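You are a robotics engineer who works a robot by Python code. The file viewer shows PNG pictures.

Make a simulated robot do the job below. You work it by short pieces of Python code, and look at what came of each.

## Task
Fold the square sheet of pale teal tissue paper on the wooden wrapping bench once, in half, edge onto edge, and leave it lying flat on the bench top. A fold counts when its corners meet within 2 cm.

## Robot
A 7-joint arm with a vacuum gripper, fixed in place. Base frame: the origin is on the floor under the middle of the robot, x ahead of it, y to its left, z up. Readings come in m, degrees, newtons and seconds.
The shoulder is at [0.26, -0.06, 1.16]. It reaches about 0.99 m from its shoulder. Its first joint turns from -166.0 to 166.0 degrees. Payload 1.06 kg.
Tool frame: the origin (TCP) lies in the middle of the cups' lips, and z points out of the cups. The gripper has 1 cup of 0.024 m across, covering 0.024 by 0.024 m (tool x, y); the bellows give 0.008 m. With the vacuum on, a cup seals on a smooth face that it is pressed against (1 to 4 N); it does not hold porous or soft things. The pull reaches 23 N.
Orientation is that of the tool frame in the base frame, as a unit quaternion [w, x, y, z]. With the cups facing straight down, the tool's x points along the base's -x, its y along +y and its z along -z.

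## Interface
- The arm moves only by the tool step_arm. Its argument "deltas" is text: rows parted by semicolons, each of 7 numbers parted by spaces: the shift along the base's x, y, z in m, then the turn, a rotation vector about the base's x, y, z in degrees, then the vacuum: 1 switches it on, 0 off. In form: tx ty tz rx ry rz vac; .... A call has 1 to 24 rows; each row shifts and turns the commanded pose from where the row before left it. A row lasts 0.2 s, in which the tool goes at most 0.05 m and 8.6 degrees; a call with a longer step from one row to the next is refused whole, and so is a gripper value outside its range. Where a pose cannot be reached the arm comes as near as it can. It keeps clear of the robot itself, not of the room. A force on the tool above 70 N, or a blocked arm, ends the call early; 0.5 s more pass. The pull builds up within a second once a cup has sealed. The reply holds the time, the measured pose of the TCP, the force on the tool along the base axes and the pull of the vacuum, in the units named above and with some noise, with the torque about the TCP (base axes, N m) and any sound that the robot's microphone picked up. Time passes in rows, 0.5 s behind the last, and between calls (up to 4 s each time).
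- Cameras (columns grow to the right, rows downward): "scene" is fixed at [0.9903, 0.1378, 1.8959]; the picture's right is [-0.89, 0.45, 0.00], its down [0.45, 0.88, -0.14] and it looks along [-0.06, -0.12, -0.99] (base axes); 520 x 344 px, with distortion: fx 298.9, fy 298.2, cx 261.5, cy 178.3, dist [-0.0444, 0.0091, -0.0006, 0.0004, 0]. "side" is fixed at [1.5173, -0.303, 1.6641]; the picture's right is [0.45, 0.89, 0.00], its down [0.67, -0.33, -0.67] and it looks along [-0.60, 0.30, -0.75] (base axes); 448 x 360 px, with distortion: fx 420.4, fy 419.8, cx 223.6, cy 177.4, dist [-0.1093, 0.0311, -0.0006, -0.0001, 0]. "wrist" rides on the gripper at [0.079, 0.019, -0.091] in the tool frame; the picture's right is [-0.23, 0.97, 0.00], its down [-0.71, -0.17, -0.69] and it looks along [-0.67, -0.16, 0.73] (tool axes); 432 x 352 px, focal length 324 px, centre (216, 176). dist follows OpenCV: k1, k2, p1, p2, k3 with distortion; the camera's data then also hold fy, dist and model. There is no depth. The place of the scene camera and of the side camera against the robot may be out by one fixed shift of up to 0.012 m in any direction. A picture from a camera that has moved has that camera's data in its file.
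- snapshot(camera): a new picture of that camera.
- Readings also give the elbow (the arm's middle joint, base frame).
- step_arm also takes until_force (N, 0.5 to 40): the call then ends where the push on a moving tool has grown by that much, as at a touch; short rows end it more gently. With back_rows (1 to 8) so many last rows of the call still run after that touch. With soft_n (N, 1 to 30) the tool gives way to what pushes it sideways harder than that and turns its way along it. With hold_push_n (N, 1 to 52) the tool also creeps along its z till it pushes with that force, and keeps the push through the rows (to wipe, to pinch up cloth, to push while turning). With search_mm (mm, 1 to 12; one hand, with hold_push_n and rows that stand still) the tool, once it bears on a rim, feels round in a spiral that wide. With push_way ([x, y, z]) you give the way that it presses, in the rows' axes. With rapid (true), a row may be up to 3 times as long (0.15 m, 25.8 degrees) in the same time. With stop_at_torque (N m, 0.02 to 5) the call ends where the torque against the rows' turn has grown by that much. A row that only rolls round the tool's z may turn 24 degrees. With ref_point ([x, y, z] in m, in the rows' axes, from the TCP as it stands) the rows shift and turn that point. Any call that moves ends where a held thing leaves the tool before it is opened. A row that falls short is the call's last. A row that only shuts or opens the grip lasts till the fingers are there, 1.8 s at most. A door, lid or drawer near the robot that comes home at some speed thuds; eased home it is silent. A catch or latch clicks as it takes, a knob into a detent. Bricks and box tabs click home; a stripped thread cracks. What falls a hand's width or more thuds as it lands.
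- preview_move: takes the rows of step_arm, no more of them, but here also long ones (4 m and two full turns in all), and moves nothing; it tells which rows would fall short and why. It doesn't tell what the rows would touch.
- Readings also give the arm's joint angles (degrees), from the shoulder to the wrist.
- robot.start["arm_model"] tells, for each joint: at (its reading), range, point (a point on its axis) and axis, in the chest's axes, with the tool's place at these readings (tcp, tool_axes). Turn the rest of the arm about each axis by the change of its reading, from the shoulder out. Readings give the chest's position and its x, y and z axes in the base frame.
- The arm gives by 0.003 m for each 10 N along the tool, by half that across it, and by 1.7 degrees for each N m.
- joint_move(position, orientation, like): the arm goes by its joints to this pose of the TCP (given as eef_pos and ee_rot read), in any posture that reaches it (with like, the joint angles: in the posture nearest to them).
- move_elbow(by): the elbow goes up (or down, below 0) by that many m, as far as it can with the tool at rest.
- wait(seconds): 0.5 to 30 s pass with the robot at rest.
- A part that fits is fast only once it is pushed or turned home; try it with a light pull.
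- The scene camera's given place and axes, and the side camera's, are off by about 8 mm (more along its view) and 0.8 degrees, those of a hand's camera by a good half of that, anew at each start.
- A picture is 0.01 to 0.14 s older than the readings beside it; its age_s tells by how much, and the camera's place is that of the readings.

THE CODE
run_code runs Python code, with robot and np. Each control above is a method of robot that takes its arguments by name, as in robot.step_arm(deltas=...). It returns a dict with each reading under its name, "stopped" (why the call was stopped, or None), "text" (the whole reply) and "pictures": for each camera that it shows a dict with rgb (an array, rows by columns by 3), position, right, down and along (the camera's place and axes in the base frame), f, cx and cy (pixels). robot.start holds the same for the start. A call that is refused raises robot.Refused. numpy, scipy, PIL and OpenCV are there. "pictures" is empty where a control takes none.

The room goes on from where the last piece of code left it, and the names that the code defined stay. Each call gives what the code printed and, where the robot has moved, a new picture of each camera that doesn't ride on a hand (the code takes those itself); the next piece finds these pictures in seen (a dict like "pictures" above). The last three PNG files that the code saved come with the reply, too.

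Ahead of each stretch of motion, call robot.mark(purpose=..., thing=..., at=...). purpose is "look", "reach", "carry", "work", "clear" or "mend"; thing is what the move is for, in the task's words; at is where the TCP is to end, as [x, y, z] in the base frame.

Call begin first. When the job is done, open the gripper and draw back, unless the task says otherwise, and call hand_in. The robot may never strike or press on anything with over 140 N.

Request:
begin()

```text
The code runs in /workdir/runs/start0.
time: 0.0
eef_pos: [0.6473, -0.2906, 1.0607]
ee_rot: [0.0, 0.0, 1.0, 0.0]
contact_force: [-0.1, -0.8, 0.4]
torque: [0.03, 0.01, 0.0]
pull: 0.1
joint angles: [21.9, 22.2, -0.3, 121.0, 0.2, 36.8, -22.3]
elbow: [0.4401, -0.1363, 1.528]
chest position: [0.2617, -0.0008, 1.16]
chest axes: [[1.0, 0.0002, -0.0011], [-0.0002, 1.0, 0.0006], [0.0011, -0.0006, 1.0]]
at 0 s; pictures: scene, side
```

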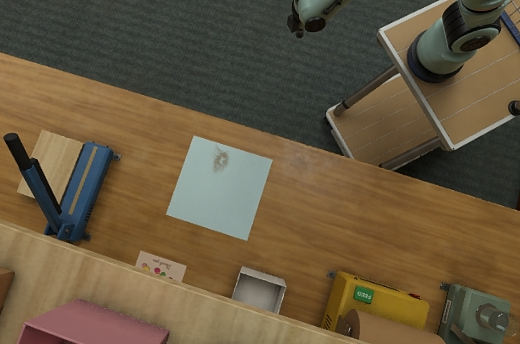

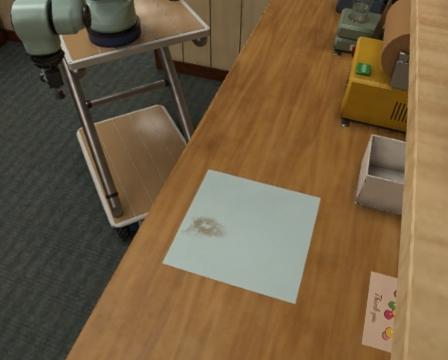

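```python
import cv2, json
from PIL import Image
print(robot.start.keys())
for k,v in robot.start.items():
    if k!='pictures': print(k, v)
for c,p in robot.start['pictures'].items():
    print(c,{k:v for k,v in p.items() if k!='rgb'})
def save(rgb,name,scale=3,crop=None):
    im=Image.fromarray(np.asarray(rgb).astype(np.uint8))
    if crop: im=im.crop(crop)
    im=im.resize((im.width*scale,im.height*scale),Image.BICUBIC)
    im.save(name)
save(robot.start['pictures']['scene']['rgb'],'scene.png',3)
save(robot.start['pictures']['side']['rgb'],'side.png',3)
w=robot.snapshot(camera='wrist')
print(w.keys(), w['text'])
wp=w['pictures']['wrist']
print({k:v for k,v in wp.items() if k!='rgb'})
save(wp['rgb'],'wrist.png',2)
```

```text
dict_keys(['stopped', 'text', 'time', 'eef_pos', 'ee_rot', 'contact_force', 'torque', 'pull', 'joint angles', 'elbow', 'chest position', 'chest axes', 'pictures', 'arm_model'])
stopped None
text time: 0.0
eef_pos: [0.6473, -0.2906, 1.0607]
ee_rot: [0.0, 0.0, 1.0, 0.0]
contact_force: [-0.1, -0.8, 0.4]
torque: [0.03, 0.01, 0.0]
pull: 0.1
joint angles: [21.9, 22.2, -0.3, 121.0, 0.2, 36.8, -22.3]
elbow: [0.4401, -0.1363, 1.528]
chest position: [0.2617, -0.0008, 1.16]
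chest axes: [[1.0, 0.0002, -0.0011], [-0.0002, 1.0, 0.0006], [0.0011, -0.0006, 1.0]]
time 0.0
eef_pos [0.6473, -0.2906, 1.0607]
ee_rot [0.0, 0.0, 1.0, 0.0]
contact_force [-0.1, -0.8, 0.4]
torque [0.03, 0.01, 0.0]
pull 0.1
joint angles [21.9, 22.2, -0.3, 121.0, 0.2, 36.8, -22.3]
elbow [0.4401, -0.1363, 1.528]
chest position [0.2617, -0.0008, 1.16]
chest axes [[1.0, 0.0002, -0.0011], [-0.0002, 1.0, 0.0006], [0.0011, -0.0006, 1.0]]
arm_model {'at': [21.9, 22.19, -0.3, 120.99, 0.19, 36.82, -22.35], 'range': [[-164.0, 164.0], [-84.0, 118.0], [-147.0, 147.0], [2.0, 147.0], [-164.0, 164.0], [-115.0, 115.0], [-172.0, 172.0]], 'point': [[-0.0011, -0.0594, -0.1494], [-0.0012, -0.0593, 0.0006], [0.0421, -0.0767, 0.1155], [0.1771, -0.1312, 0.3687], [0.2715, -0.1699, 0.2986], [0.3841, -0.2898, 0.0993], [0.3841, -0.2898, 0.0293]], 'axis': [[0.0011, -0.0006, -1.0], [0.373, 0.9278, -0.0001], [0.3494, -0.1403, 0.9264], [0.3776, 0.926, -0.0021], [0.5552, -0.2282, -0.7998], [0.3801, 0.925, -0.0001], [0.0011, -0.0006, -1.0]], 'slides': [False, False, False, False, False, False, False], 'tcp': [0.3843, -0.2899, -0.0987], 'tool_axes': [[-1.0, -0.0002, -0.0011], [-0.0002, 1.0, -0.0006], [0.0011, -0.0006, -1.0]]}
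scene {'position': array([0.9903, 0.1378, 1.8959]), 'right': array([-0.8912,  0.4537,  0.    ]), 'down': array([ 0.4492,  0.8824, -0.1397]), 'along': array([-0.0634, -0.1245, -0.9902]), 'f': 298.9, 'cx': 261.5, 'cy': 178.3, 'fy': 298.2, 'dist': array([-0.0444,  0.0091, -0.0006,  0.0004,  0.    ]), 'model': 'radial', 'age_s': 0.087}
wrist {'position': array([ 0.567 , -0.2726,  1.1504]), 'right': array([0.2351, 0.9719, 0.0017]), 'down': array([ 0.7087, -0.1726,  0.6841]), 'along': array([ 0.6652, -0.1596, -0.7294]), 'f': 323.9, 'cx': 216.0, 'cy': 176.0, 'age_s': 0.096}
side {'position': array([ 1.5173, -0.303 ,  1.6641]), 'right': array([0.4493, 0.8934, 0.    ]), 'down': array([ 0.6658, -0.3348, -0.6668]), 'along': array([-0.5957,  0.2996, -0.7453]), 'f': 420.4, 'cx': 223.6, 'cy': 177.4, 'fy': 419.8, 'dist': array([-1.093e-01,  3.110e-02, -6.000e-04, -1.000e-04,  0.000e+00]), 'model': 'radial', 'age_s': 0.095}
dict_keys(['stopped', 'text', 'taken', 'pictures']) taken
{'position': array([ 0.567 , -0.2726,  1.1504]), 'right': array([0.2351, 0.9719, 0.0017]), 'down': array([ 0.7087, -0.1726,  0.6841]), 'along': array([ 0.6652, -0.1596, -0.7294]), 'f': 323.9, 'cx': 216.0, 'cy': 176.0, 'age_s': 0.096}
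at 0 s; pictures: scene.png, side.png, wrist.png
```

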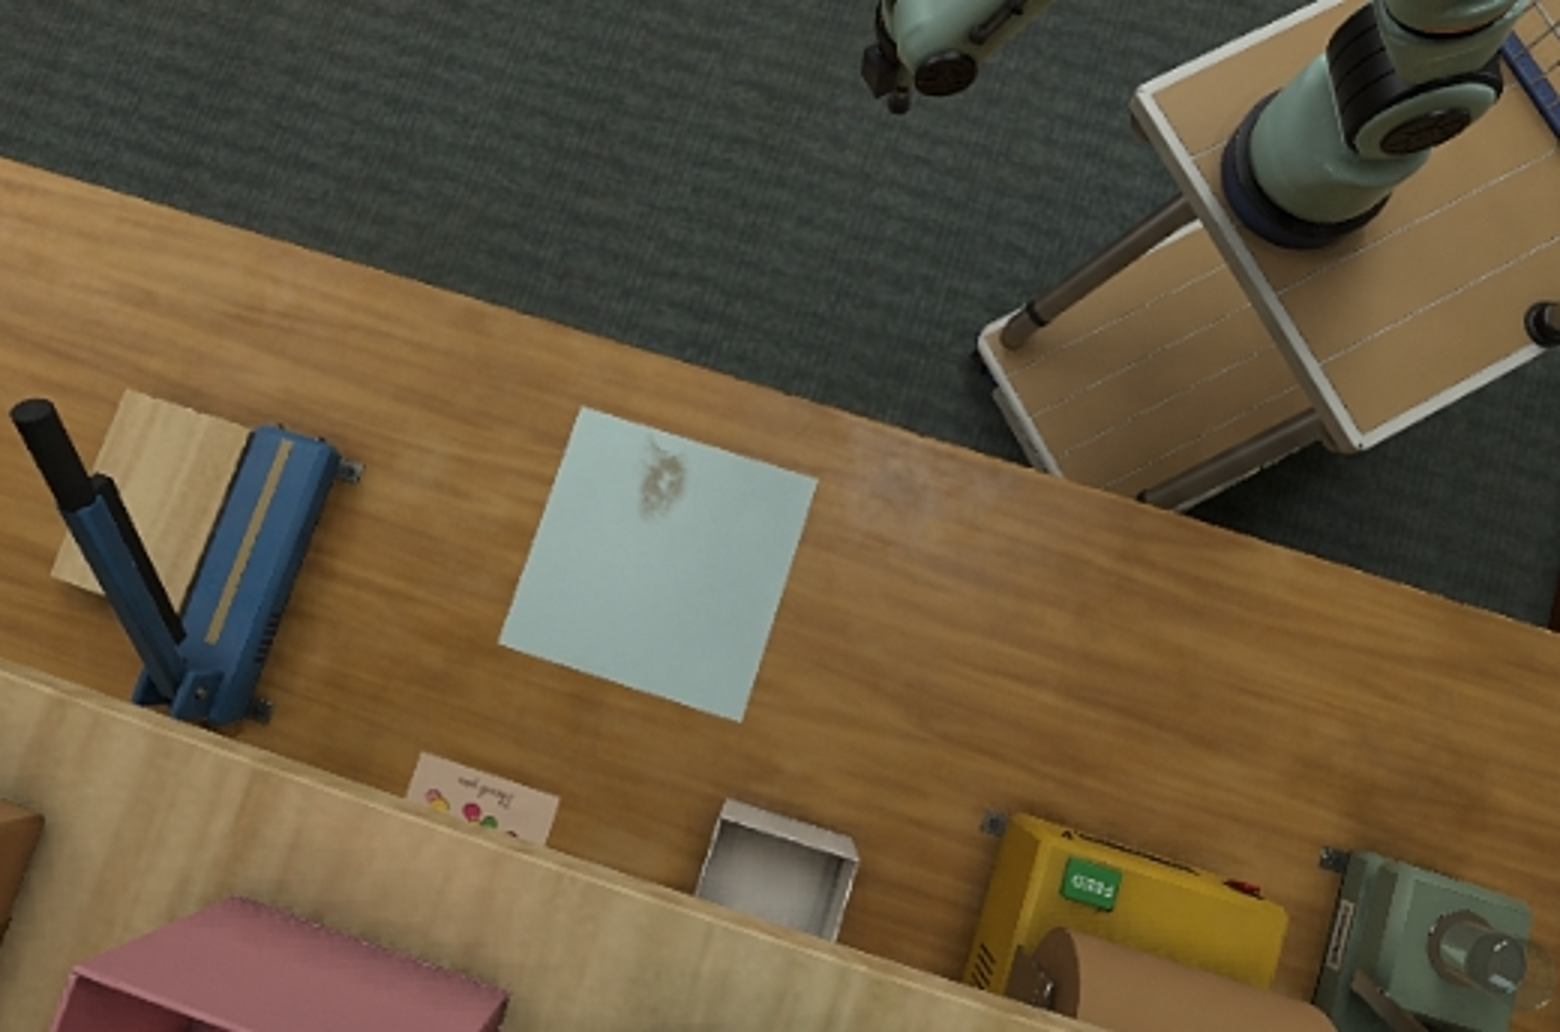

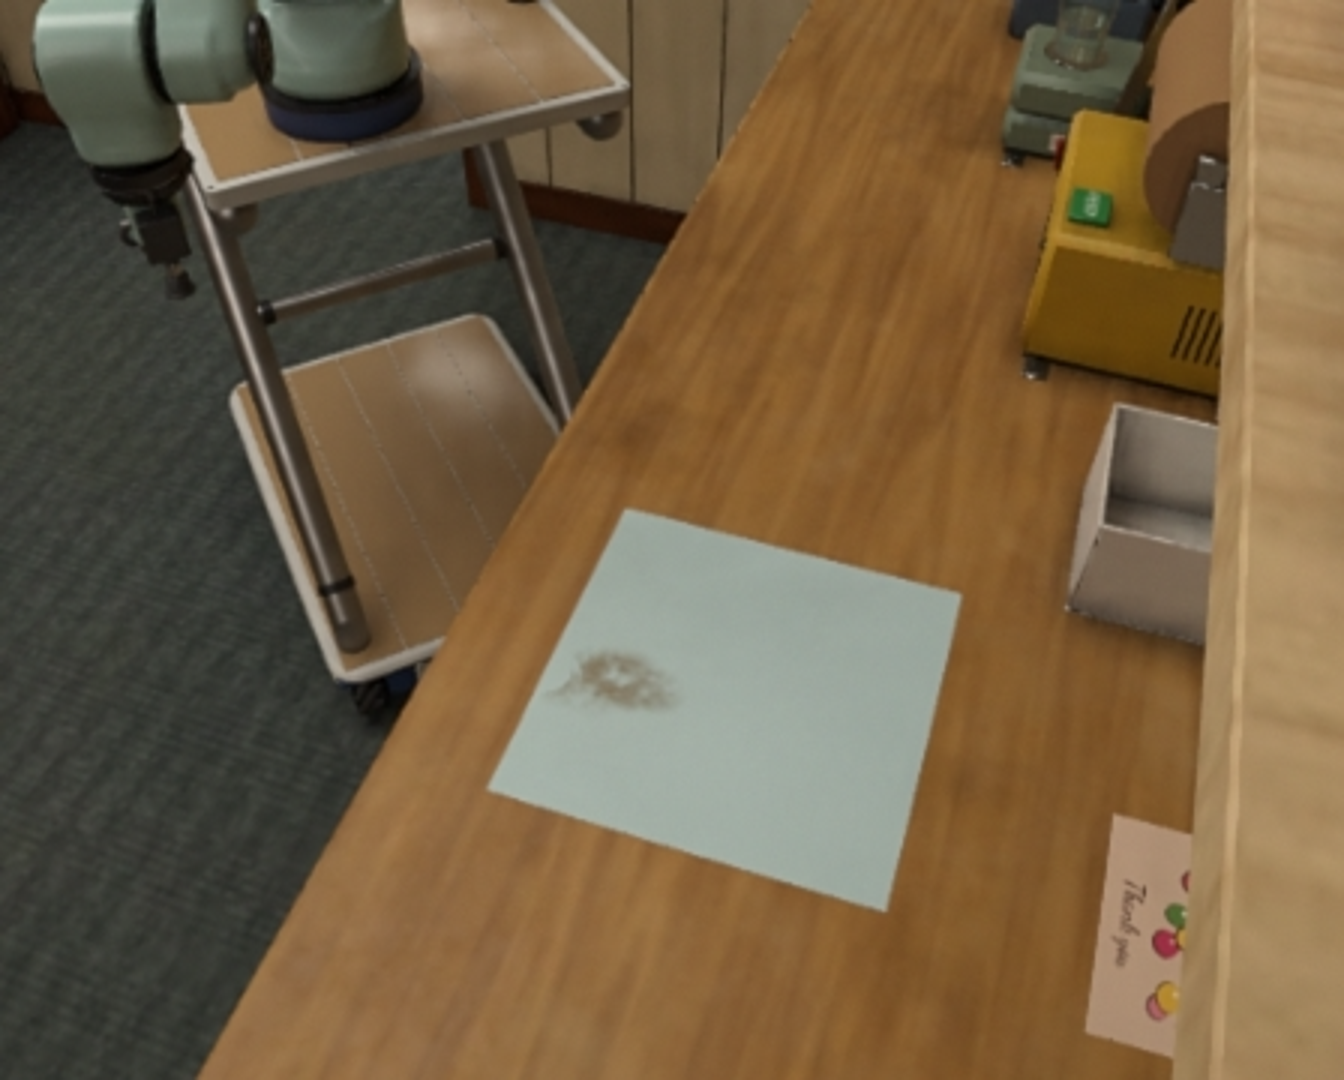

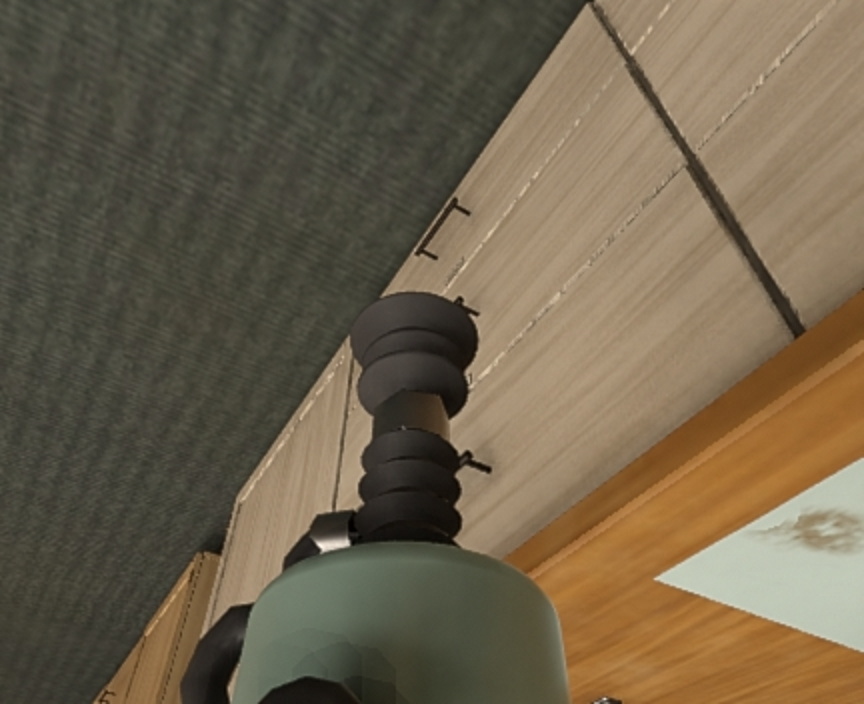

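```python
def Kd(p):
    K=np.array([[p['f'],0,p['cx']],[0,p.get('fy',p['f']),p['cy']],[0,0,1.]])
    d=np.array(p.get('dist',np.zeros(5)),float)
    return K,d
def Rm(p):
    R=np.array([p['right'],p['down'],p['along']],float).T
    u,s,vt=np.linalg.svd(R); return u@vt
def undist(p,uv):
    K,d=Kd(p)
    return cv2.undistortPoints(np.array(uv,float).reshape(-1,1,2),K,d).reshape(-1,2)
def rays(p,uv):
    n=undist(p,uv); r=np.c_[n,np.ones(len(n))]@Rm(p).T
    return r/np.linalg.norm(r,axis=1)[:,None]
def onplane(p,uv,z):
    r=rays(p,uv); o=np.array(p['position']); t=(z-o[2])/r[:,2]
    return o+r*t[:,None]
def proj(p,X):
    K,d=Kd(p); Xc=(np.array(X,float).reshape(-1,3)-p['position'])@Rm(p)
    return cv2.projectPoints(Xc,np.zeros(3),np.zeros(3),K,d)[0].reshape(-1,2)
def tri(ps,uvs):
    A=np.zeros((3,3));b=np.zeros(3);L=[]
    for p,uv in zip(ps,uvs):
        r=rays(p,[uv])[0];o=np.array(p['position']);M=np.eye(3)-np.outer(r,r);A+=M;b+=M@o;L.append((M,o))
    X=np.linalg.solve(A,b)
    return X,[np.linalg.norm(M@(X-o)) for M,o in L]
from scipy.ndimage import map_coordinates
def teal(rgb):
    a=np.asarray(rgb,float); return a[...,2]
def edgepts(p,a,b,half=4,n=40,t0=.08,t1=.92,ch=None):
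    img=teal(p['rgb']) if ch is None else ch
    a=np.array(a,float);b=np.array(b,float);d=(b-a)/np.linalg.norm(b-a);nn=np.array([-d[1],d[0]])
    out=[]
    s=np.linspace(-half,half,81)
    for t in np.linspace(t0,t1,n):
        c=a+(b-a)*t; P=c+s[:,None]*nn
        v=map_coordinates(img,[P[:,1],P[:,0]],order=1,mode='nearest')
        lo,hi=v[:10].mean(),v[-10:].mean()
        if abs(hi-lo)<15: continue
        f=(v-lo)/(hi-lo)
        pos=half-np.trapezoid(f,s) if hasattr(np,'trapezoid') else half-np.trapz(f,s)
        out.append(c+pos*nn)
    return np.array(out)
def fitquad(p,cs):
    K,d=Kd(p); lines=[]
    for i in range(4):
        e=edgepts(p,cs[i],cs[(i+1)%4]); n=undist(p,e); m=n.mean(0)
        u,s,vt=np.linalg.svd(n-m); nn=vt[1]; lines.append(np.r_[nn,-nn@m])
    out=[]
    for i in range(4):
        x=np.cross(lines[i-1],lines[i]); x=x/x[2]
        out.append(cv2.projectPoints(x.reshape(1,3),np.zeros(3),np.zeros(3),K,d)[0].ravel())
    return np.array(out)
P0=robot.start['pictures']; sc=P0['scene']; sd=P0['side']
# A: near edge, -y side ; B: near edge, +y ; C: far,+y ; D: far,-y
qs=fitquad(sc,np.array([[583,407],[818,480],[742,721],[499,643]])/3-.33)
qd=fitquad(sd,np.array([[488,790],[626,508],[962,594],[886,911]])/3-.33)
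print(qs,qd)
C3=[]
for i in range(4):
    X,r=tri([sc,sd],[qs[i],qd[i]]);C3.append(X);print(X.round(4),np.round(r,4))
C3=np.array(C3)
print([np.linalg.norm(C3[i]-C3[(i+1)%4]).round(4) for i in range(4)])
print(tri([sc,sd,wp],[qs[0],qd[0],[654/2-.25,579/2-.25]]))
for z in (0.88,0.9,0.92):
    for p,q in ((sc,qs),(sd,qd)):
        X=onplane(p,q,z);print(z,X[:,:2].round(4).tolist(),[np.linalg.norm(X[i]-X[(i+1)%4]).round(4) for i in range(4)])
print(proj(sc,robot.start['eef_pos'])*3,proj(sd,robot.start['eef_pos'])*3,proj(wp,robot.start['eef_pos'])*2)
```

```text
[[193.32477227 134.77384821]
 [272.2122653  159.31989161]
 [246.55935915 240.50353857]
 [165.29324678 214.1046743 ]] [[161.41060961 262.7380757 ]
 [207.88752435 168.53321733]
 [320.42286879 197.54024887]
 [294.83932568 303.72272576]]
[ 1.0676 -0.2218  0.9138] [0.0028 0.0028]
[ 0.8682 -0.0241  0.9102] [0.004 0.004]
[1.0653 0.176  0.9017] [0.0024 0.0024]
[ 1.2651 -0.0235  0.9069] [0.0007 0.0007]
[np.float64(0.2808), np.float64(0.2809), np.float64(0.2824), np.float64(0.28)]
(array([ 1.06531344, -0.22039277,  0.90750488]), [np.float64(0.00590497427623636), np.float64(0.0014760509651725966), np.float64(0.004703510317554979)])
0.88 [[1.0687, -0.2367], [0.862, -0.0324], [1.0653, 0.175], [1.2721, -0.0284]] [np.float64(0.2906), np.float64(0.2904), np.float64(0.2901), np.float64(0.2912)]
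0.88 [[1.0493, -0.2159], [0.8454, -0.01], [1.054, 0.1916], [1.2566, -0.013]] [np.float64(0.2898), np.float64(0.2901), np.float64(0.288), np.float64(0.2901)]
0.9 [[1.0671, -0.2294], [0.8645, -0.0291], [1.0638, 0.1742], [1.2666, -0.0251]] [np.float64(0.2849), np.float64(0.2846), np.float64(0.2844), np.float64(0.2855)]
0.9 [[1.0613, -0.2181], [0.8625, -0.0174], [1.0658, 0.179], [1.2632, -0.0204]] [np.float64(0.2825), np.float64(0.2827), np.float64(0.2806), np.float64(0.2827)]
0.92 [[1.0656, -0.222], [0.8671, -0.0257], [1.0623, 0.1735], [1.261, -0.0219]] [np.float64(0.2792), np.float64(0.2789), np.float64(0.2787), np.float64(0.2797)]
0.92 [[1.0732, -0.2204], [0.8797, -0.0249], [1.0776, 0.1664], [1.2699, -0.0278]] [np.float64(0.2751), np.float64(0.2753), np.float64(0.2733), np.float64(0.2753)]
[[894.23250128 126.49063025]] [[187.19991794 301.85503028]] [[438.54587472 344.82648924]]
at 0 s; pictures: none, as the robot has not moved
```

```python
from scipy.spatial.transform import Rotation as Rot
ZT=0.908
O=C3[1].copy();O[2]=ZT
U=(C3[1]-C3[0]+C3[2]-C3[3]);U[2]=0;U/=np.linalg.norm(U)
V=np.array([U[1],-U[0],0.]);Z=np.array([0,0,1.])
B=np.array([U,V,Z]).T
def W(u,v,h): return O+u*U+v*V+h*Z
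def L(X): return (np.array(X)-O)@B
print(U,V,L(C3).round(4))
print('shoulder',L([.26,-.06,1.16]),'scene',L(sc['position']),'side',L(sd['position']))
print('bench edge',L(onplane(sc,np.array([[0,157],[780,393],[1550,628]])/3,ZT)).round(3))
print('bench edge',L(onplane(sd,np.array([[200,1075],[560,432],[810,5]])/3,ZT)).round(3))
for nm,a,b in [('box top near -u',(728,800),(1098,540)),('box top near +u',(857,845),(1116,405)),('yellow foot',(993,822),(1036,368)),('feed',(1092,883),(1090,207)),('card',(559,797),(1114,815)),('card2',(422,753),(1087,1032))]:
    X,r=tri([sc,sd],[np.array(a)/3,np.array(b)/3]);print(nm,L(X).round(3),np.round(r,3))
# shelf front edge: intersection of two planes
r1=rays(sc,np.array([[0,660],[1100,1025]])/3);n1=np.cross(*r1)
r2=rays(sd,np.array([[1232,5],[1172,1075]])/3);n2=np.cross(*r2)
for u in(-.3,0,.3):
    X=np.linalg.solve(np.array([n1,n2,U]),[n1@sc['position'],n2@sd['position'],U@O+u]);print('shelf',L(X).round(3))
print('sealer handle etc', L(onplane(sc,np.array([[355,470],[262,710]])/3,ZT)).round(3))
```

```text
[-0.70882768  0.70538168  0.        ] [0.70538168 0.70882768 0.        ] [[-0.2807  0.0004  0.0058]
 [ 0.      0.      0.0022]
 [ 0.0014  0.2808 -0.0063]
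 [-0.2809  0.2804 -0.0011]]
shoulder [ 0.40579839 -0.45451225  0.252     ] scene [0.02766603 0.20083411 0.9879    ] side [-0.6568184   0.26011902  0.7561    ]
bench edge [[-1.078 -0.083 -0.   ]
 [-0.07  -0.086  0.   ]
 [ 0.839 -0.095  0.   ]]
bench edge [[-0.514 -0.082  0.   ]
 [ 0.067 -0.078  0.   ]
 [ 0.937 -0.068  0.   ]]
box top near -u [0.016 0.36  0.069] [0.01 0.01]
box top near +u [0.15  0.358 0.087] [0.009 0.009]
yellow foot [ 0.296  0.302 -0.01 ] [0.005 0.005]
feed [0.363 0.314 0.127] [0.005 0.005]
card [-0.16   0.417 -0.009] [0.001 0.001]
card2 [-0.319  0.419 -0.008] [0.001 0.001]
shelf [-0.3    0.557 -0.32 ]
shelf [0.    0.24  0.843]
shelf [ 0.3   -0.076  2.006]
sealer handle etc [[-0.502  0.147 -0.   ]
 [-0.503  0.431  0.   ]]
at 0 s; pictures: none, as the robot has not moved
```

```python
def Rq(q): return Rot.from_quat([q[1],q[2],q[3],q[0]])
Rdown=Rq([0,0,1,0])
camdir=Rdown.apply([0.079,0.019,0]); yaw0=np.degrees(np.arctan2(U[1],U[0])-np.arctan2(camdir[1],camdir[0]))
R0=Rot.from_rotvec(np.radians(yaw0)*Z)*Rdown
def Rtool(tilt=0,yaw=0):
    # tilt>0: the cup points toward +u
    ax=np.cross(-Z,U)
    return Rot.from_rotvec(np.radians(yaw)*Z)*Rot.from_rotvec(np.radians(tilt)*ax)*R0
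print(yaw0,Rtool(30).apply([0,0,1])@B)
cur={'p':np.array(robot.start['eef_pos']),'R':Rq(robot.start['ee_rot'])}
def mkrows(poses,vac,start=None):
    p,R=(cur['p'],cur['R']) if start is None else start
    rows=[]
    for i,(pp,RR) in enumerate(poses):
        d=pp-p; rv=np.degrees((RR*R.inv()).as_rotvec())
        vv=vac[i] if hasattr(vac,'__len__') else vac
        rows.append(' '.join('%.5f'%x for x in d)+' '+' '.join('%.3f'%x for x in rv)+' %d'%vv); p,R=pp,RR
    return '; '.join(rows)
def show(r):
    R=Rq(r['ee_rot']); 
    print('t',r['time'],'L',L(r['eef_pos']).round(4),'z',(R.apply([0,0,1])@B).round(3),'F',r['contact_force'],'pull',r['pull'],'stop',r['stopped'],'q',r['joint angles'])
def go(poses,vac,**kw):
    r=robot.step_arm(deltas=mkrows(poses,vac),**kw)
    if r['stopped']:
        cur['p']=np.array(r['eef_pos']);cur['R']=Rq(r['ee_rot']);print(r['text'])
    else:
        cur['p'],cur['R']=poses[-1]
    show(r);return r
def line(p1,R1,n,ease=True,start=None):
    p0,Ra=(cur['p'],cur['R']) if start is None else start
    rv=(R1*Ra.inv()).as_rotvec();out=[]
    for i in range(1,n+1):
        s=i/n
        if ease: s=0.5*s+0.5*(3*s*s-2*s**3)
        out.append((p0+(p1-p0)*s,Rot.from_rotvec(rv*s)*Ra))
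    return out
ps=line(W(0.0,0.135,0.14),R0,14)
full=ps+[(W(-.02,.14,0),R0),(W(0.03,.135,.12),Rtool(20)),(W(0.12,.125,.22),Rtool(35)),(W(0.18,.12,.30),Rtool(45)),(W(0.12,.12,.24),Rtool(45)),(W(0.04,.12,.14),Rtool(30)),(W(0.18,.12,.01),Rtool(0))]
print(robot.preview_move(deltas=mkrows(full,0))['text'])
```

```text
-31.337227211414994 [ 5.00000000e-01 -4.65168885e-18 -8.66025404e-01]
every row is in reach
at 0 s; pictures: scene, side
```

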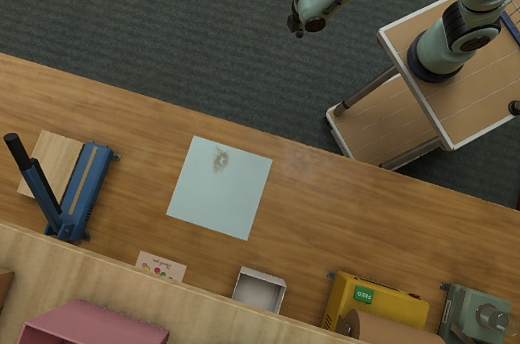

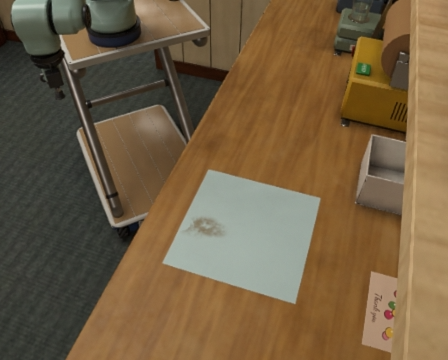

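```python
robot.mark(purpose='reach',thing='sheet of pale teal tissue paper',at=W(-0.02,0.14,0).round(4).tolist())
r=go(ps,0)
def snaps(names=('scene','side','wrist')):
    return {c:robot.snapshot(camera=c)['pictures'][c] for c in names}
S1=snaps(); r1=r
save(S1['wrist']['rgb'],'wrist.png',3);save(S1['scene']['rgb'],'scene.png',3);save(S1['side']['rgb'],'side.png',3)
print({k:v for k,v in S1['wrist'].items() if k!='rgb'})
print(proj(S1['wrist'],C3)*3, proj(sc,r['eef_pos'])*3,proj(sd,r['eef_pos'])*3)
```

```text
t 4.0 L [-0.0008  0.132   0.1389] z [ 0.004  0.003 -1.   ] F [-0.1, -0.6, -0.8] pull 0.0 stop None q [-15.9, 54.5, 0.1, 60.7, 0.2, 64.6, 47.1]
{'position': array([0.9024, 0.1247, 1.1388]), 'right': array([0.7043, 0.7099, 0.0046]), 'down': array([ 0.5167, -0.517 ,  0.6825]), 'along': array([ 0.4868, -0.4783, -0.7309]), 'f': 323.9, 'cx': 216.0, 'cy': 176.0, 'age_s': 0.089}
[[ 338.68928683  790.59848516]
 [  74.87685537  103.81949277]
 [1287.36907006   84.23485548]
 [ 995.7649566   774.54339373]] [[778.22573203 582.25008428]] [[786.21113827 416.85308407]]
at 4 s; pictures: scene, side, wrist.png, scene.png, side.png
```

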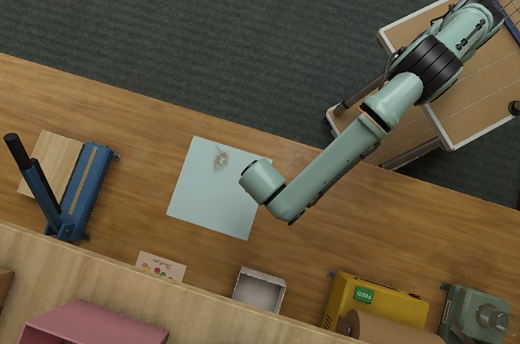

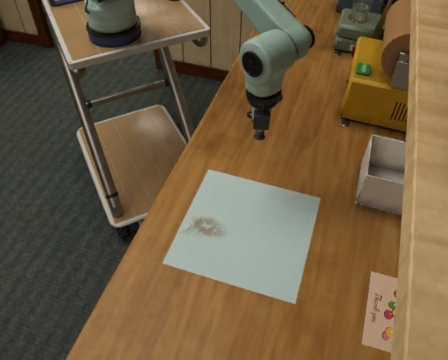

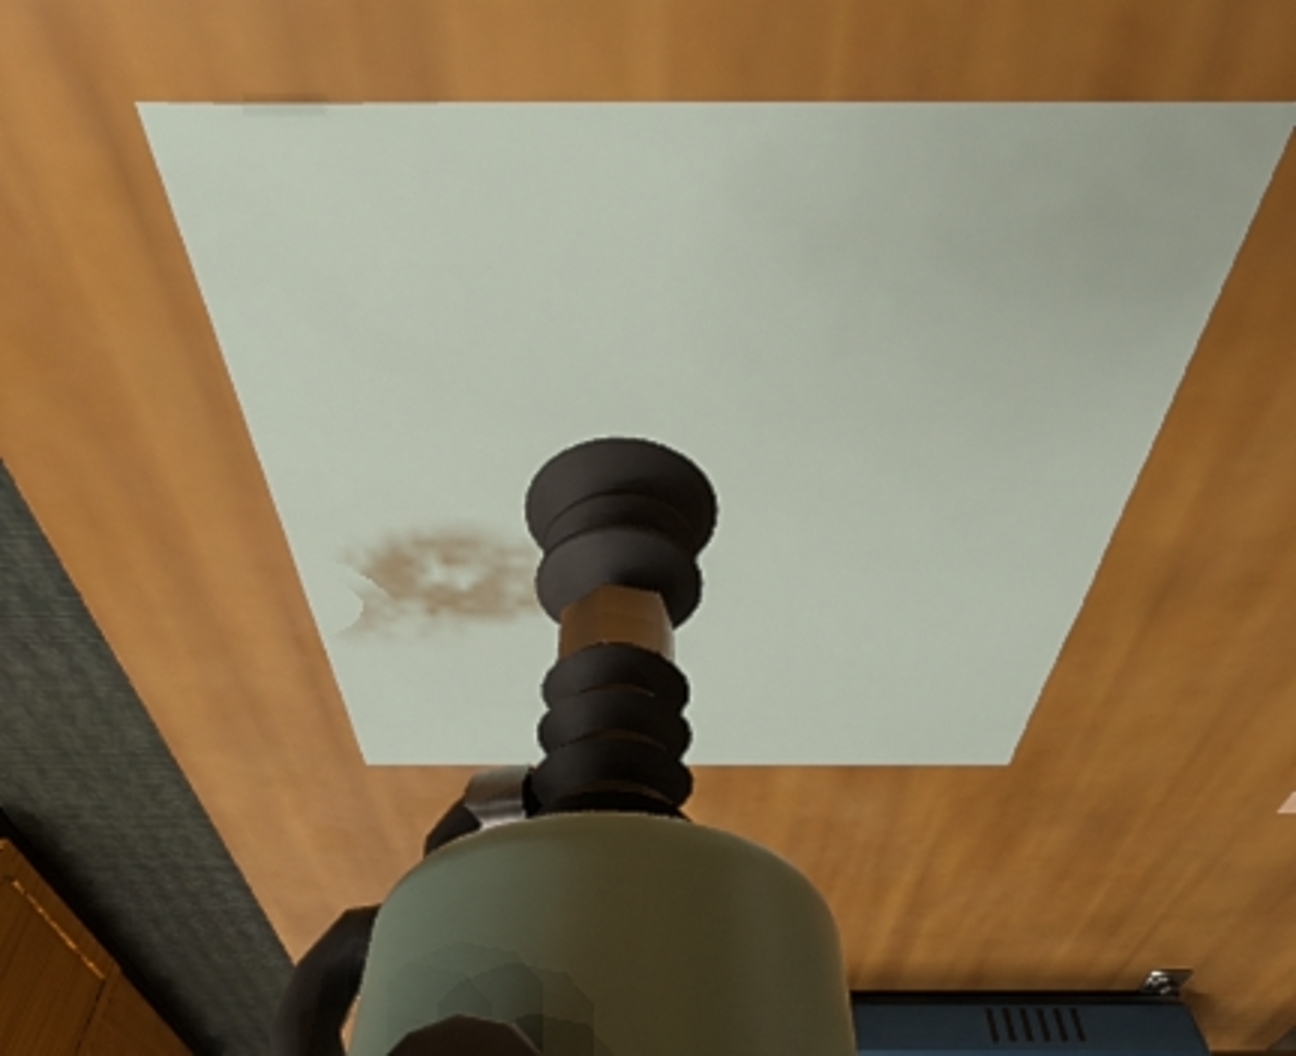

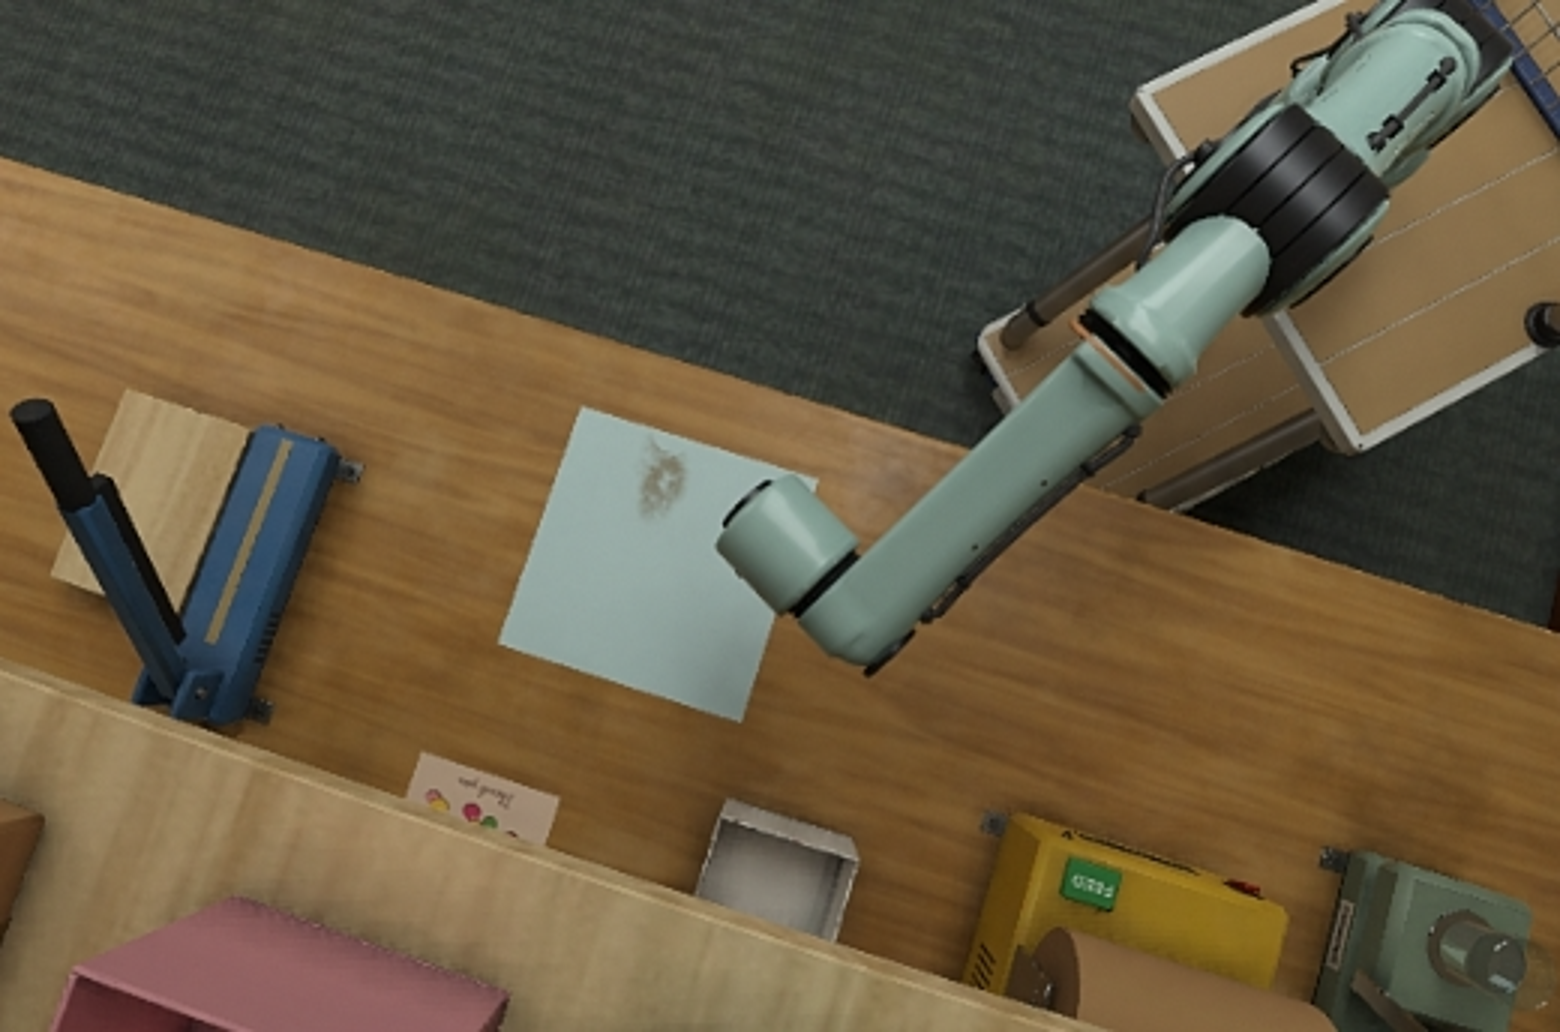

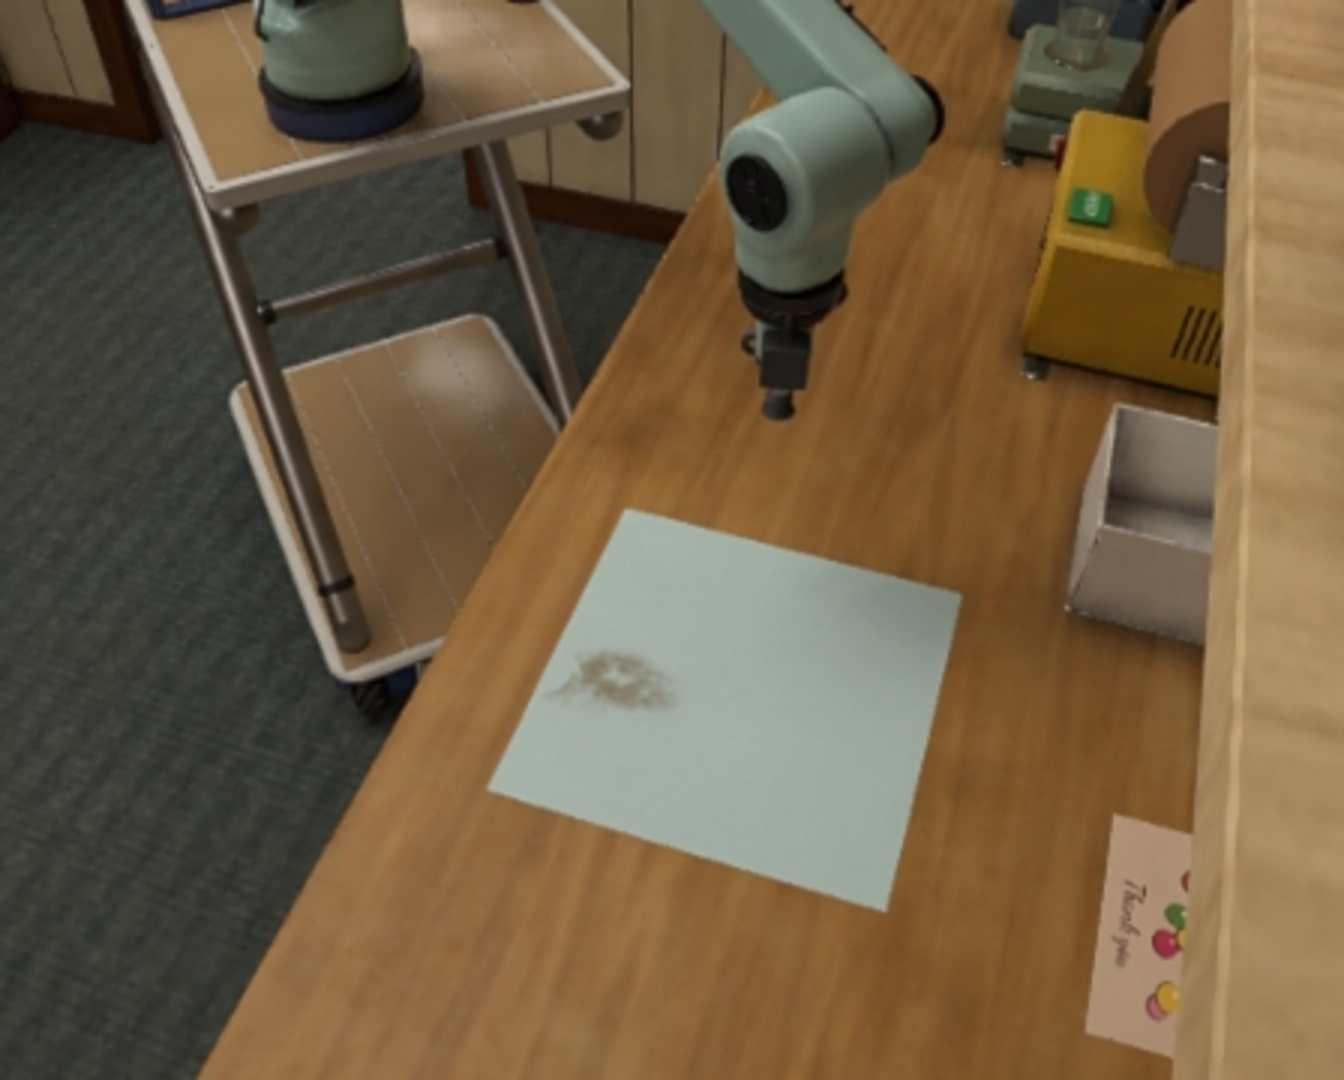

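```python
from scipy.optimize import least_squares
w1=S1['wrist']
qw=fitquad(w1,np.array([[366,764],[135,102],[1308,101],[1010,764]])/3-.33); print(qw*3)
# cup lip outline (upper arc) in the wrist picture
g=np.asarray(w1['rgb'],float).mean(2); lip=[]
for a in np.radians(np.linspace(-5,185,30)):
    s=np.linspace(15,42,109); P=np.array([207,169.5])+s[:,None]*np.array([np.cos(a),-np.sin(a)])
    v=map_coordinates(g,[P[:,1],P[:,0]],order=1); i=np.argmax(v>(v[:8].mean()+v[-8:].mean())/2); lip.append(P[i])
lip=np.array(lip)
def adj(p,x,tool=None):
    q=dict(p);R=Rm(p); q['position']=np.array(p['position'])+R@x[:3]
    R2=R@Rot.from_rotvec(x[3:6]).as_matrix(); q['right'],q['down'],q['along']=R2.T; return q
def sheet(x):
    c,s=np.cos(x[3]),np.sin(x[3]);a=x[4]/2
    return np.array([W(x[0]+c*i*a-s*j*a,x[1]+s*i*a+c*j*a,x[2]) for i,j in((-1,-1),(1,-1),(1,1),(-1,1))])
save(S1['side']['rgb'],'a.png',12,(240,110,280,150));save(sd['rgb'],'b.png',12,(40,70,80,110))
tcp1=np.array(r1['eef_pos']);Rt1=Rq(r1['ee_rot'])
def resid(x,extra=None):
    S=sheet(x[:5]);cw=adj(w1,x[5:11]);cs=adj(sc,x[11:17]);cd=adj(sd,x[17:23]);w0=adj(wp,x[5:11])
    res=[((proj(cw,S)-qw)/.4).ravel(),((proj(cs,S)-qs)/.25).ravel(),((proj(cd,S)-qd)/.25).ravel(),((proj(w0,S[0])-[326.8,289.3])/2).ravel()]
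    rr=rays(cw,lip);zt=Rt1.apply([0,0,1]);t=((tcp1-cw['position'])@zt)/(rr@zt);X=cw['position']+rr*t[:,None]
    res.append((np.linalg.norm(X-tcp1,axis=1)-x[23])/.0006);res.append([(x[23]-.012)/.0004])
    res.append(((proj(cd,tcp1)-[259.2,136.0])/1).ravel());res.append(((proj(cd,robot.start['eef_pos'])-[59.5,96.3])/1).ravel())
    res+= [x[5:8]/.004,x[8:11]/.007,x[11:14]/.008,x[14:17]/.012,x[17:20]/.008,x[20:23]/.012]
    if extra: res.append(extra(x))
    return np.concatenate(res)
x0=np.r_[-.14,.14,0,0,.28,np.zeros(18),.012]
sol=least_squares(resid,x0);xs=sol.x
print(xs.round(4),sol.cost);print(np.sqrt(np.diag(np.linalg.inv(sol.jac.T@sol.jac)))[:5].round(4));print(L(sheet(xs[:5])).round(4))
print(sol.fun.round(1))
```

```text
[[ 363.5922361   764.39819724]
 [ 132.86816603  101.5964449 ]
 [1304.81266463   99.53164313]
 [1008.3221298   764.05548769]]
[-0.1405  0.1525 -0.0072  0.004   0.2806  0.0061 -0.0008 -0.0032  0.0015
 -0.0048  0.0024 -0.004   0.0045  0.0112 -0.0122 -0.0008  0.0095  0.0017
  0.0049 -0.0015 -0.0025  0.0068 -0.0103  0.0124] 7.605427151400431
[0.0013 0.0009 0.0014 0.004  0.0012]
[[-0.2802  0.0116 -0.0072]
 [ 0.0004  0.0128 -0.0072]
 [-0.0007  0.2934 -0.0072]
 [-0.2813  0.2923 -0.0072]]
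[ 1.   0.5 -0.5 -0.7 -0.1  0.6 -0.  -0.3 -0.1  0.5  0.3  0.1 -0.3 -0.2
  0.1 -0.3  0.1  0.1  0.1  0.3 -0.  -0.4 -0.1  0.2 -0.7  0.3  0.1  0.2
  0.2  0.  -0.   0.   0.1  0.  -0.1 -0.1 -0.1 -0.1  0.2 -0.  -0.2 -0.
 -0.   0.1 -0.1  0.   0.  -0.   0.   0.2  0.1  0.2 -0.1  0.2  0.1  0.4
  0.9 -0.4  0.1  0.1 -0.5  1.5 -0.2 -0.8  0.2 -0.7  0.3 -0.5  0.6  1.4
 -1.  -0.1  0.8  0.2  0.6 -0.2 -0.2  0.6 -0.9]
at 4 s; pictures: a.png, b.png
```

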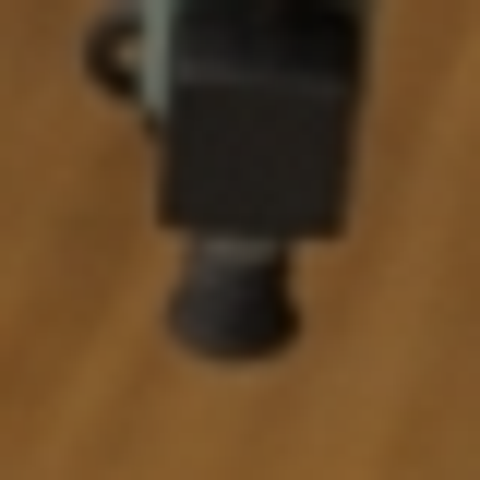

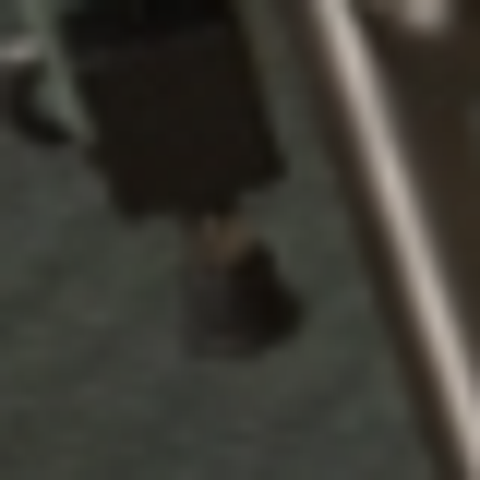

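```python
SH=sheet(xs[:5]); ZT=SH[1,2]; O=SH[1].copy()
U=SH[1]-SH[0];U/=np.linalg.norm(U);V=np.array([U[1],-U[0],0.]);B=np.array([U,V,Z]).T
print(O,U,L(SH).round(4))
def fix(S):
    out={}
    for c,p in S.items():
        out[c]=adj(p,{'wrist':xs[5:11],'scene':xs[11:17],'side':xs[17:23]}[c])
    return out
robot.mark(purpose='reach',thing='sheet of pale teal tissue paper',at=W(-0.02,0.14,0).round(4).tolist())
r=go(line(W(-0.02,0.1403,0.014),R0,6),0)
S2=fix(snaps());r2=r
save(S2['wrist']['rgb'],'wrist.png',2)
e=edgepts(S2['wrist'],*proj(S2['wrist'],[W(0,.09,0),W(0,.19,0)]),half=10)
print(L(onplane(S2['wrist'],e,ZT))[::6].round(4))
```

```text
[ 0.87695042 -0.01472125  0.90075523] [-0.70598341  0.70822837  0.        ] [[-0.2806 -0.      0.    ]
 [ 0.      0.      0.    ]
 [ 0.      0.2806  0.    ]
 [-0.2806  0.2806  0.    ]]
t 5.7 L [-0.0187  0.1382  0.0148] z [ 0.004  0.003 -1.   ] F [-0.3, 0.0, -0.2] pull 0.0 stop None q [-14.9, 69.1, 1.2, 51.9, -1.0, 58.9, 47.0]
[[0.0003 0.0981 0.    ]
 [0.0002 0.111  0.    ]
 [0.0002 0.1239 0.    ]
 [0.0002 0.1368 0.    ]
 [0.0002 0.1497 0.    ]
 [0.0004 0.1626 0.    ]
 [0.0003 0.1755 0.    ]]
at 6 s; pictures: scene, side, wrist.png
```

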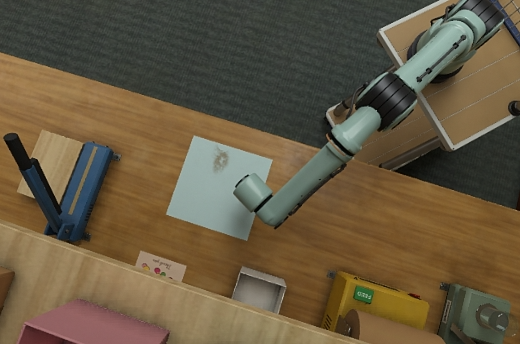

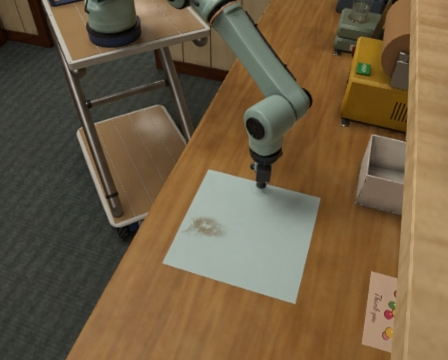

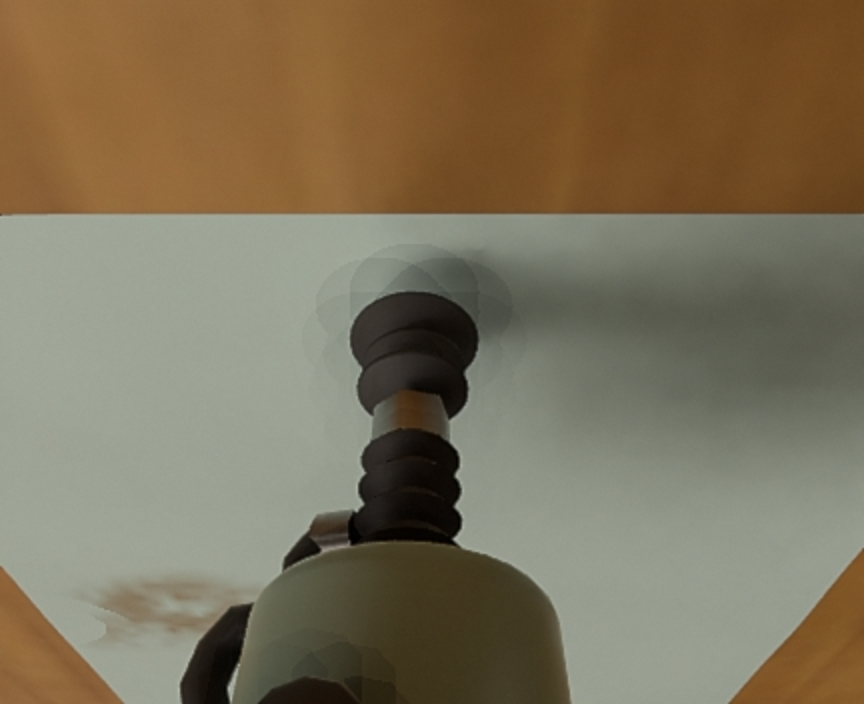

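```python
r=go(line(W(-0.0203,0.1420,0.004),R0,2,ease=False)+line(W(-0.0203,0.1420,-0.008),R0,5,ease=False,start=(W(-0.0203,0.1420,0.004),R0)),1,until_force=3)
print(r['text'])
S3=fix(snaps());r3=r
save(S3['wrist']['rgb'],'wrist.png',2)
```

```text
time: 7.1
eef_pos: [0.9888, 0.0713, 0.903]
ee_rot: [-0.002, 0.27, 0.963, 0.001]
contact_force: [-1.6, 0.6, 0.5]
torque: [-0.01, 0.08, 0.03]
pull: 22.7
joint angles: [-15.0, 70.7, 1.3, 50.8, -1.2, 58.6, 47.2]
elbow: [0.6491, 0.0468, 1.2592]
joints allow a turn about the tool's z of: [140.0, -250.0]
chest position: [0.26, -0.0009, 1.1588]
chest axes: [[1.0, 0.0, -0.001], [0.0, 1.0, -0.0001], [0.001, 0.0001, 1.0]]
stopped in row 5: the force on the tool changed by as much as was asked; the commanded pose now lies on the row's line, as far along as the tool got
t 7.1 L [-0.018   0.1399  0.0022] z [ 0.004 -0.    -1.   ] F [-1.6, 0.6, 0.5] pull 22.7 stop stopped in row 5: the force on the tool changed by as much as was asked; the commanded pose now lies on the row's line, as far along as the tool got q [-15.0, 70.7, 1.3, 50.8, -1.2, 58.6, 47.2]
time: 7.1
eef_pos: [0.9888, 0.0713, 0.903]
ee_rot: [-0.002, 0.27, 0.963, 0.001]
contact_force: [-1.6, 0.6, 0.5]
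torque: [-0.01, 0.08, 0.03]
pull: 22.7
joint angles: [-15.0, 70.7, 1.3, 50.8, -1.2, 58.6, 47.2]
elbow: [0.6491, 0.0468, 1.2592]
joints allow a turn about the tool's z of: [140.0, -250.0]
chest position: [0.26, -0.0009, 1.1588]
chest axes: [[1.0, 0.0, -0.001], [0.0, 1.0, -0.0001], [0.001, 0.0001, 1.0]]
stopped in row 5: the force on the tool changed by as much as was asked; the commanded pose now lies on the row's line, as far along as the tool got
at 7 s; pictures: scene, side, wrist.png
```

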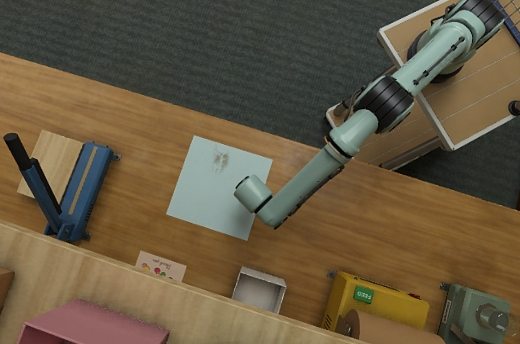

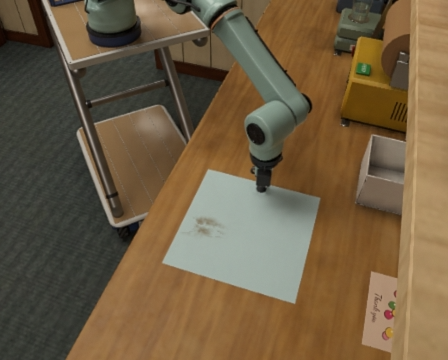

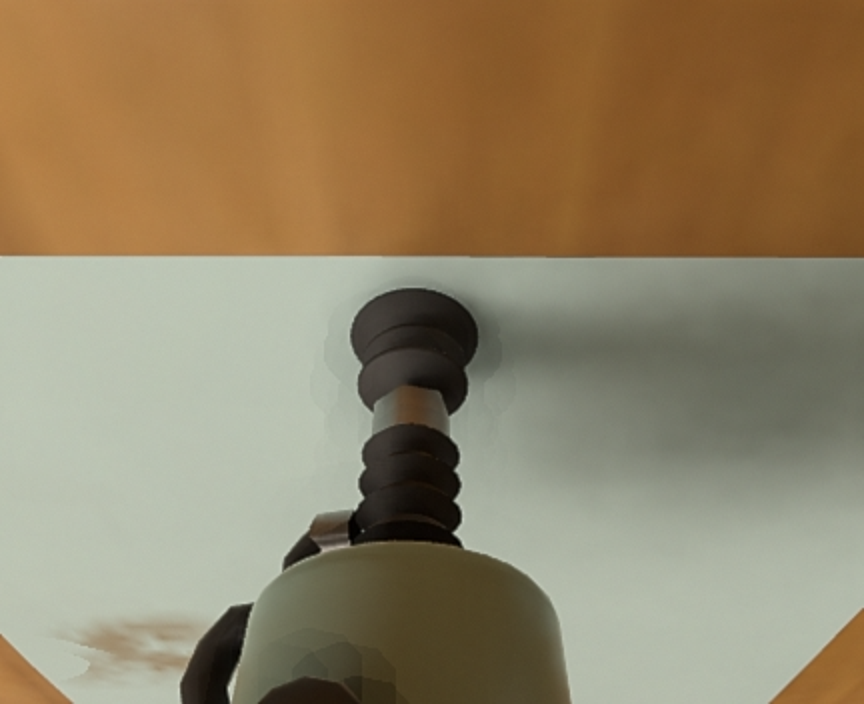

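```python
robot.mark(purpose='work',thing='sheet of pale teal tissue paper',at=W(0.02,0.136,0.11).round(4).tolist())
path=[(-.018,.140,.008,0),(-.018,.140,.018,2),(-.016,.140,.032,6),(-.011,.139,.048,10),(-.004,.138,.066,14),(.005,.137,.084,18),(.014,.136,.10,22),(.02,.136,.11,25)]
r=go([(W(u,v,h),Rtool(t)) for u,v,h,t in path],1)
S4=fix(snaps());r4=r
def saveall(S):
    save(S['wrist']['rgb'],'wrist.png',2);save(S['scene']['rgb'],'scene.png',5,(140,100,380,280));save(S['side']['rgb'],'side.png',4,(120,40,400,330))
saveall(S4)
```

```text
time: 8.4
eef_pos: [0.9903, 0.0722, 0.9301]
ee_rot: [-0.035, 0.268, 0.963, 0.021]
contact_force: [0.7, -0.1, 0.3]
torque: [-0.01, 0.01, -0.03]
pull: 0.1
joint angles: [-12.8, 69.8, 4.3, 47.2, 0.0, 65.3, 45.5]
elbow: [0.6499, 0.0319, 1.267]
joints allow a turn about the tool's z of: [140.0, -240.0]
chest position: [0.2605, -0.001, 1.1586]
chest axes: [[1.0, -0.0002, -0.0014], [0.0002, 1.0, 0.0], [0.0014, 0.0, 1.0]]
stopped in row 5: the held thing left the tool; the commanded pose is now the measured one
t 8.4 L [-0.0185  0.1416  0.0293] z [ 0.082  0.002 -0.997] F [0.7, -0.1, 0.3] pull 0.1 stop stopped in row 5: the held thing left the tool; the commanded pose is now the measured one q [-12.8, 69.8, 4.3, 47.2, 0.0, 65.3, 45.5]
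at 8 s; pictures: scene, side, wrist.png, scene.png, side.png
```

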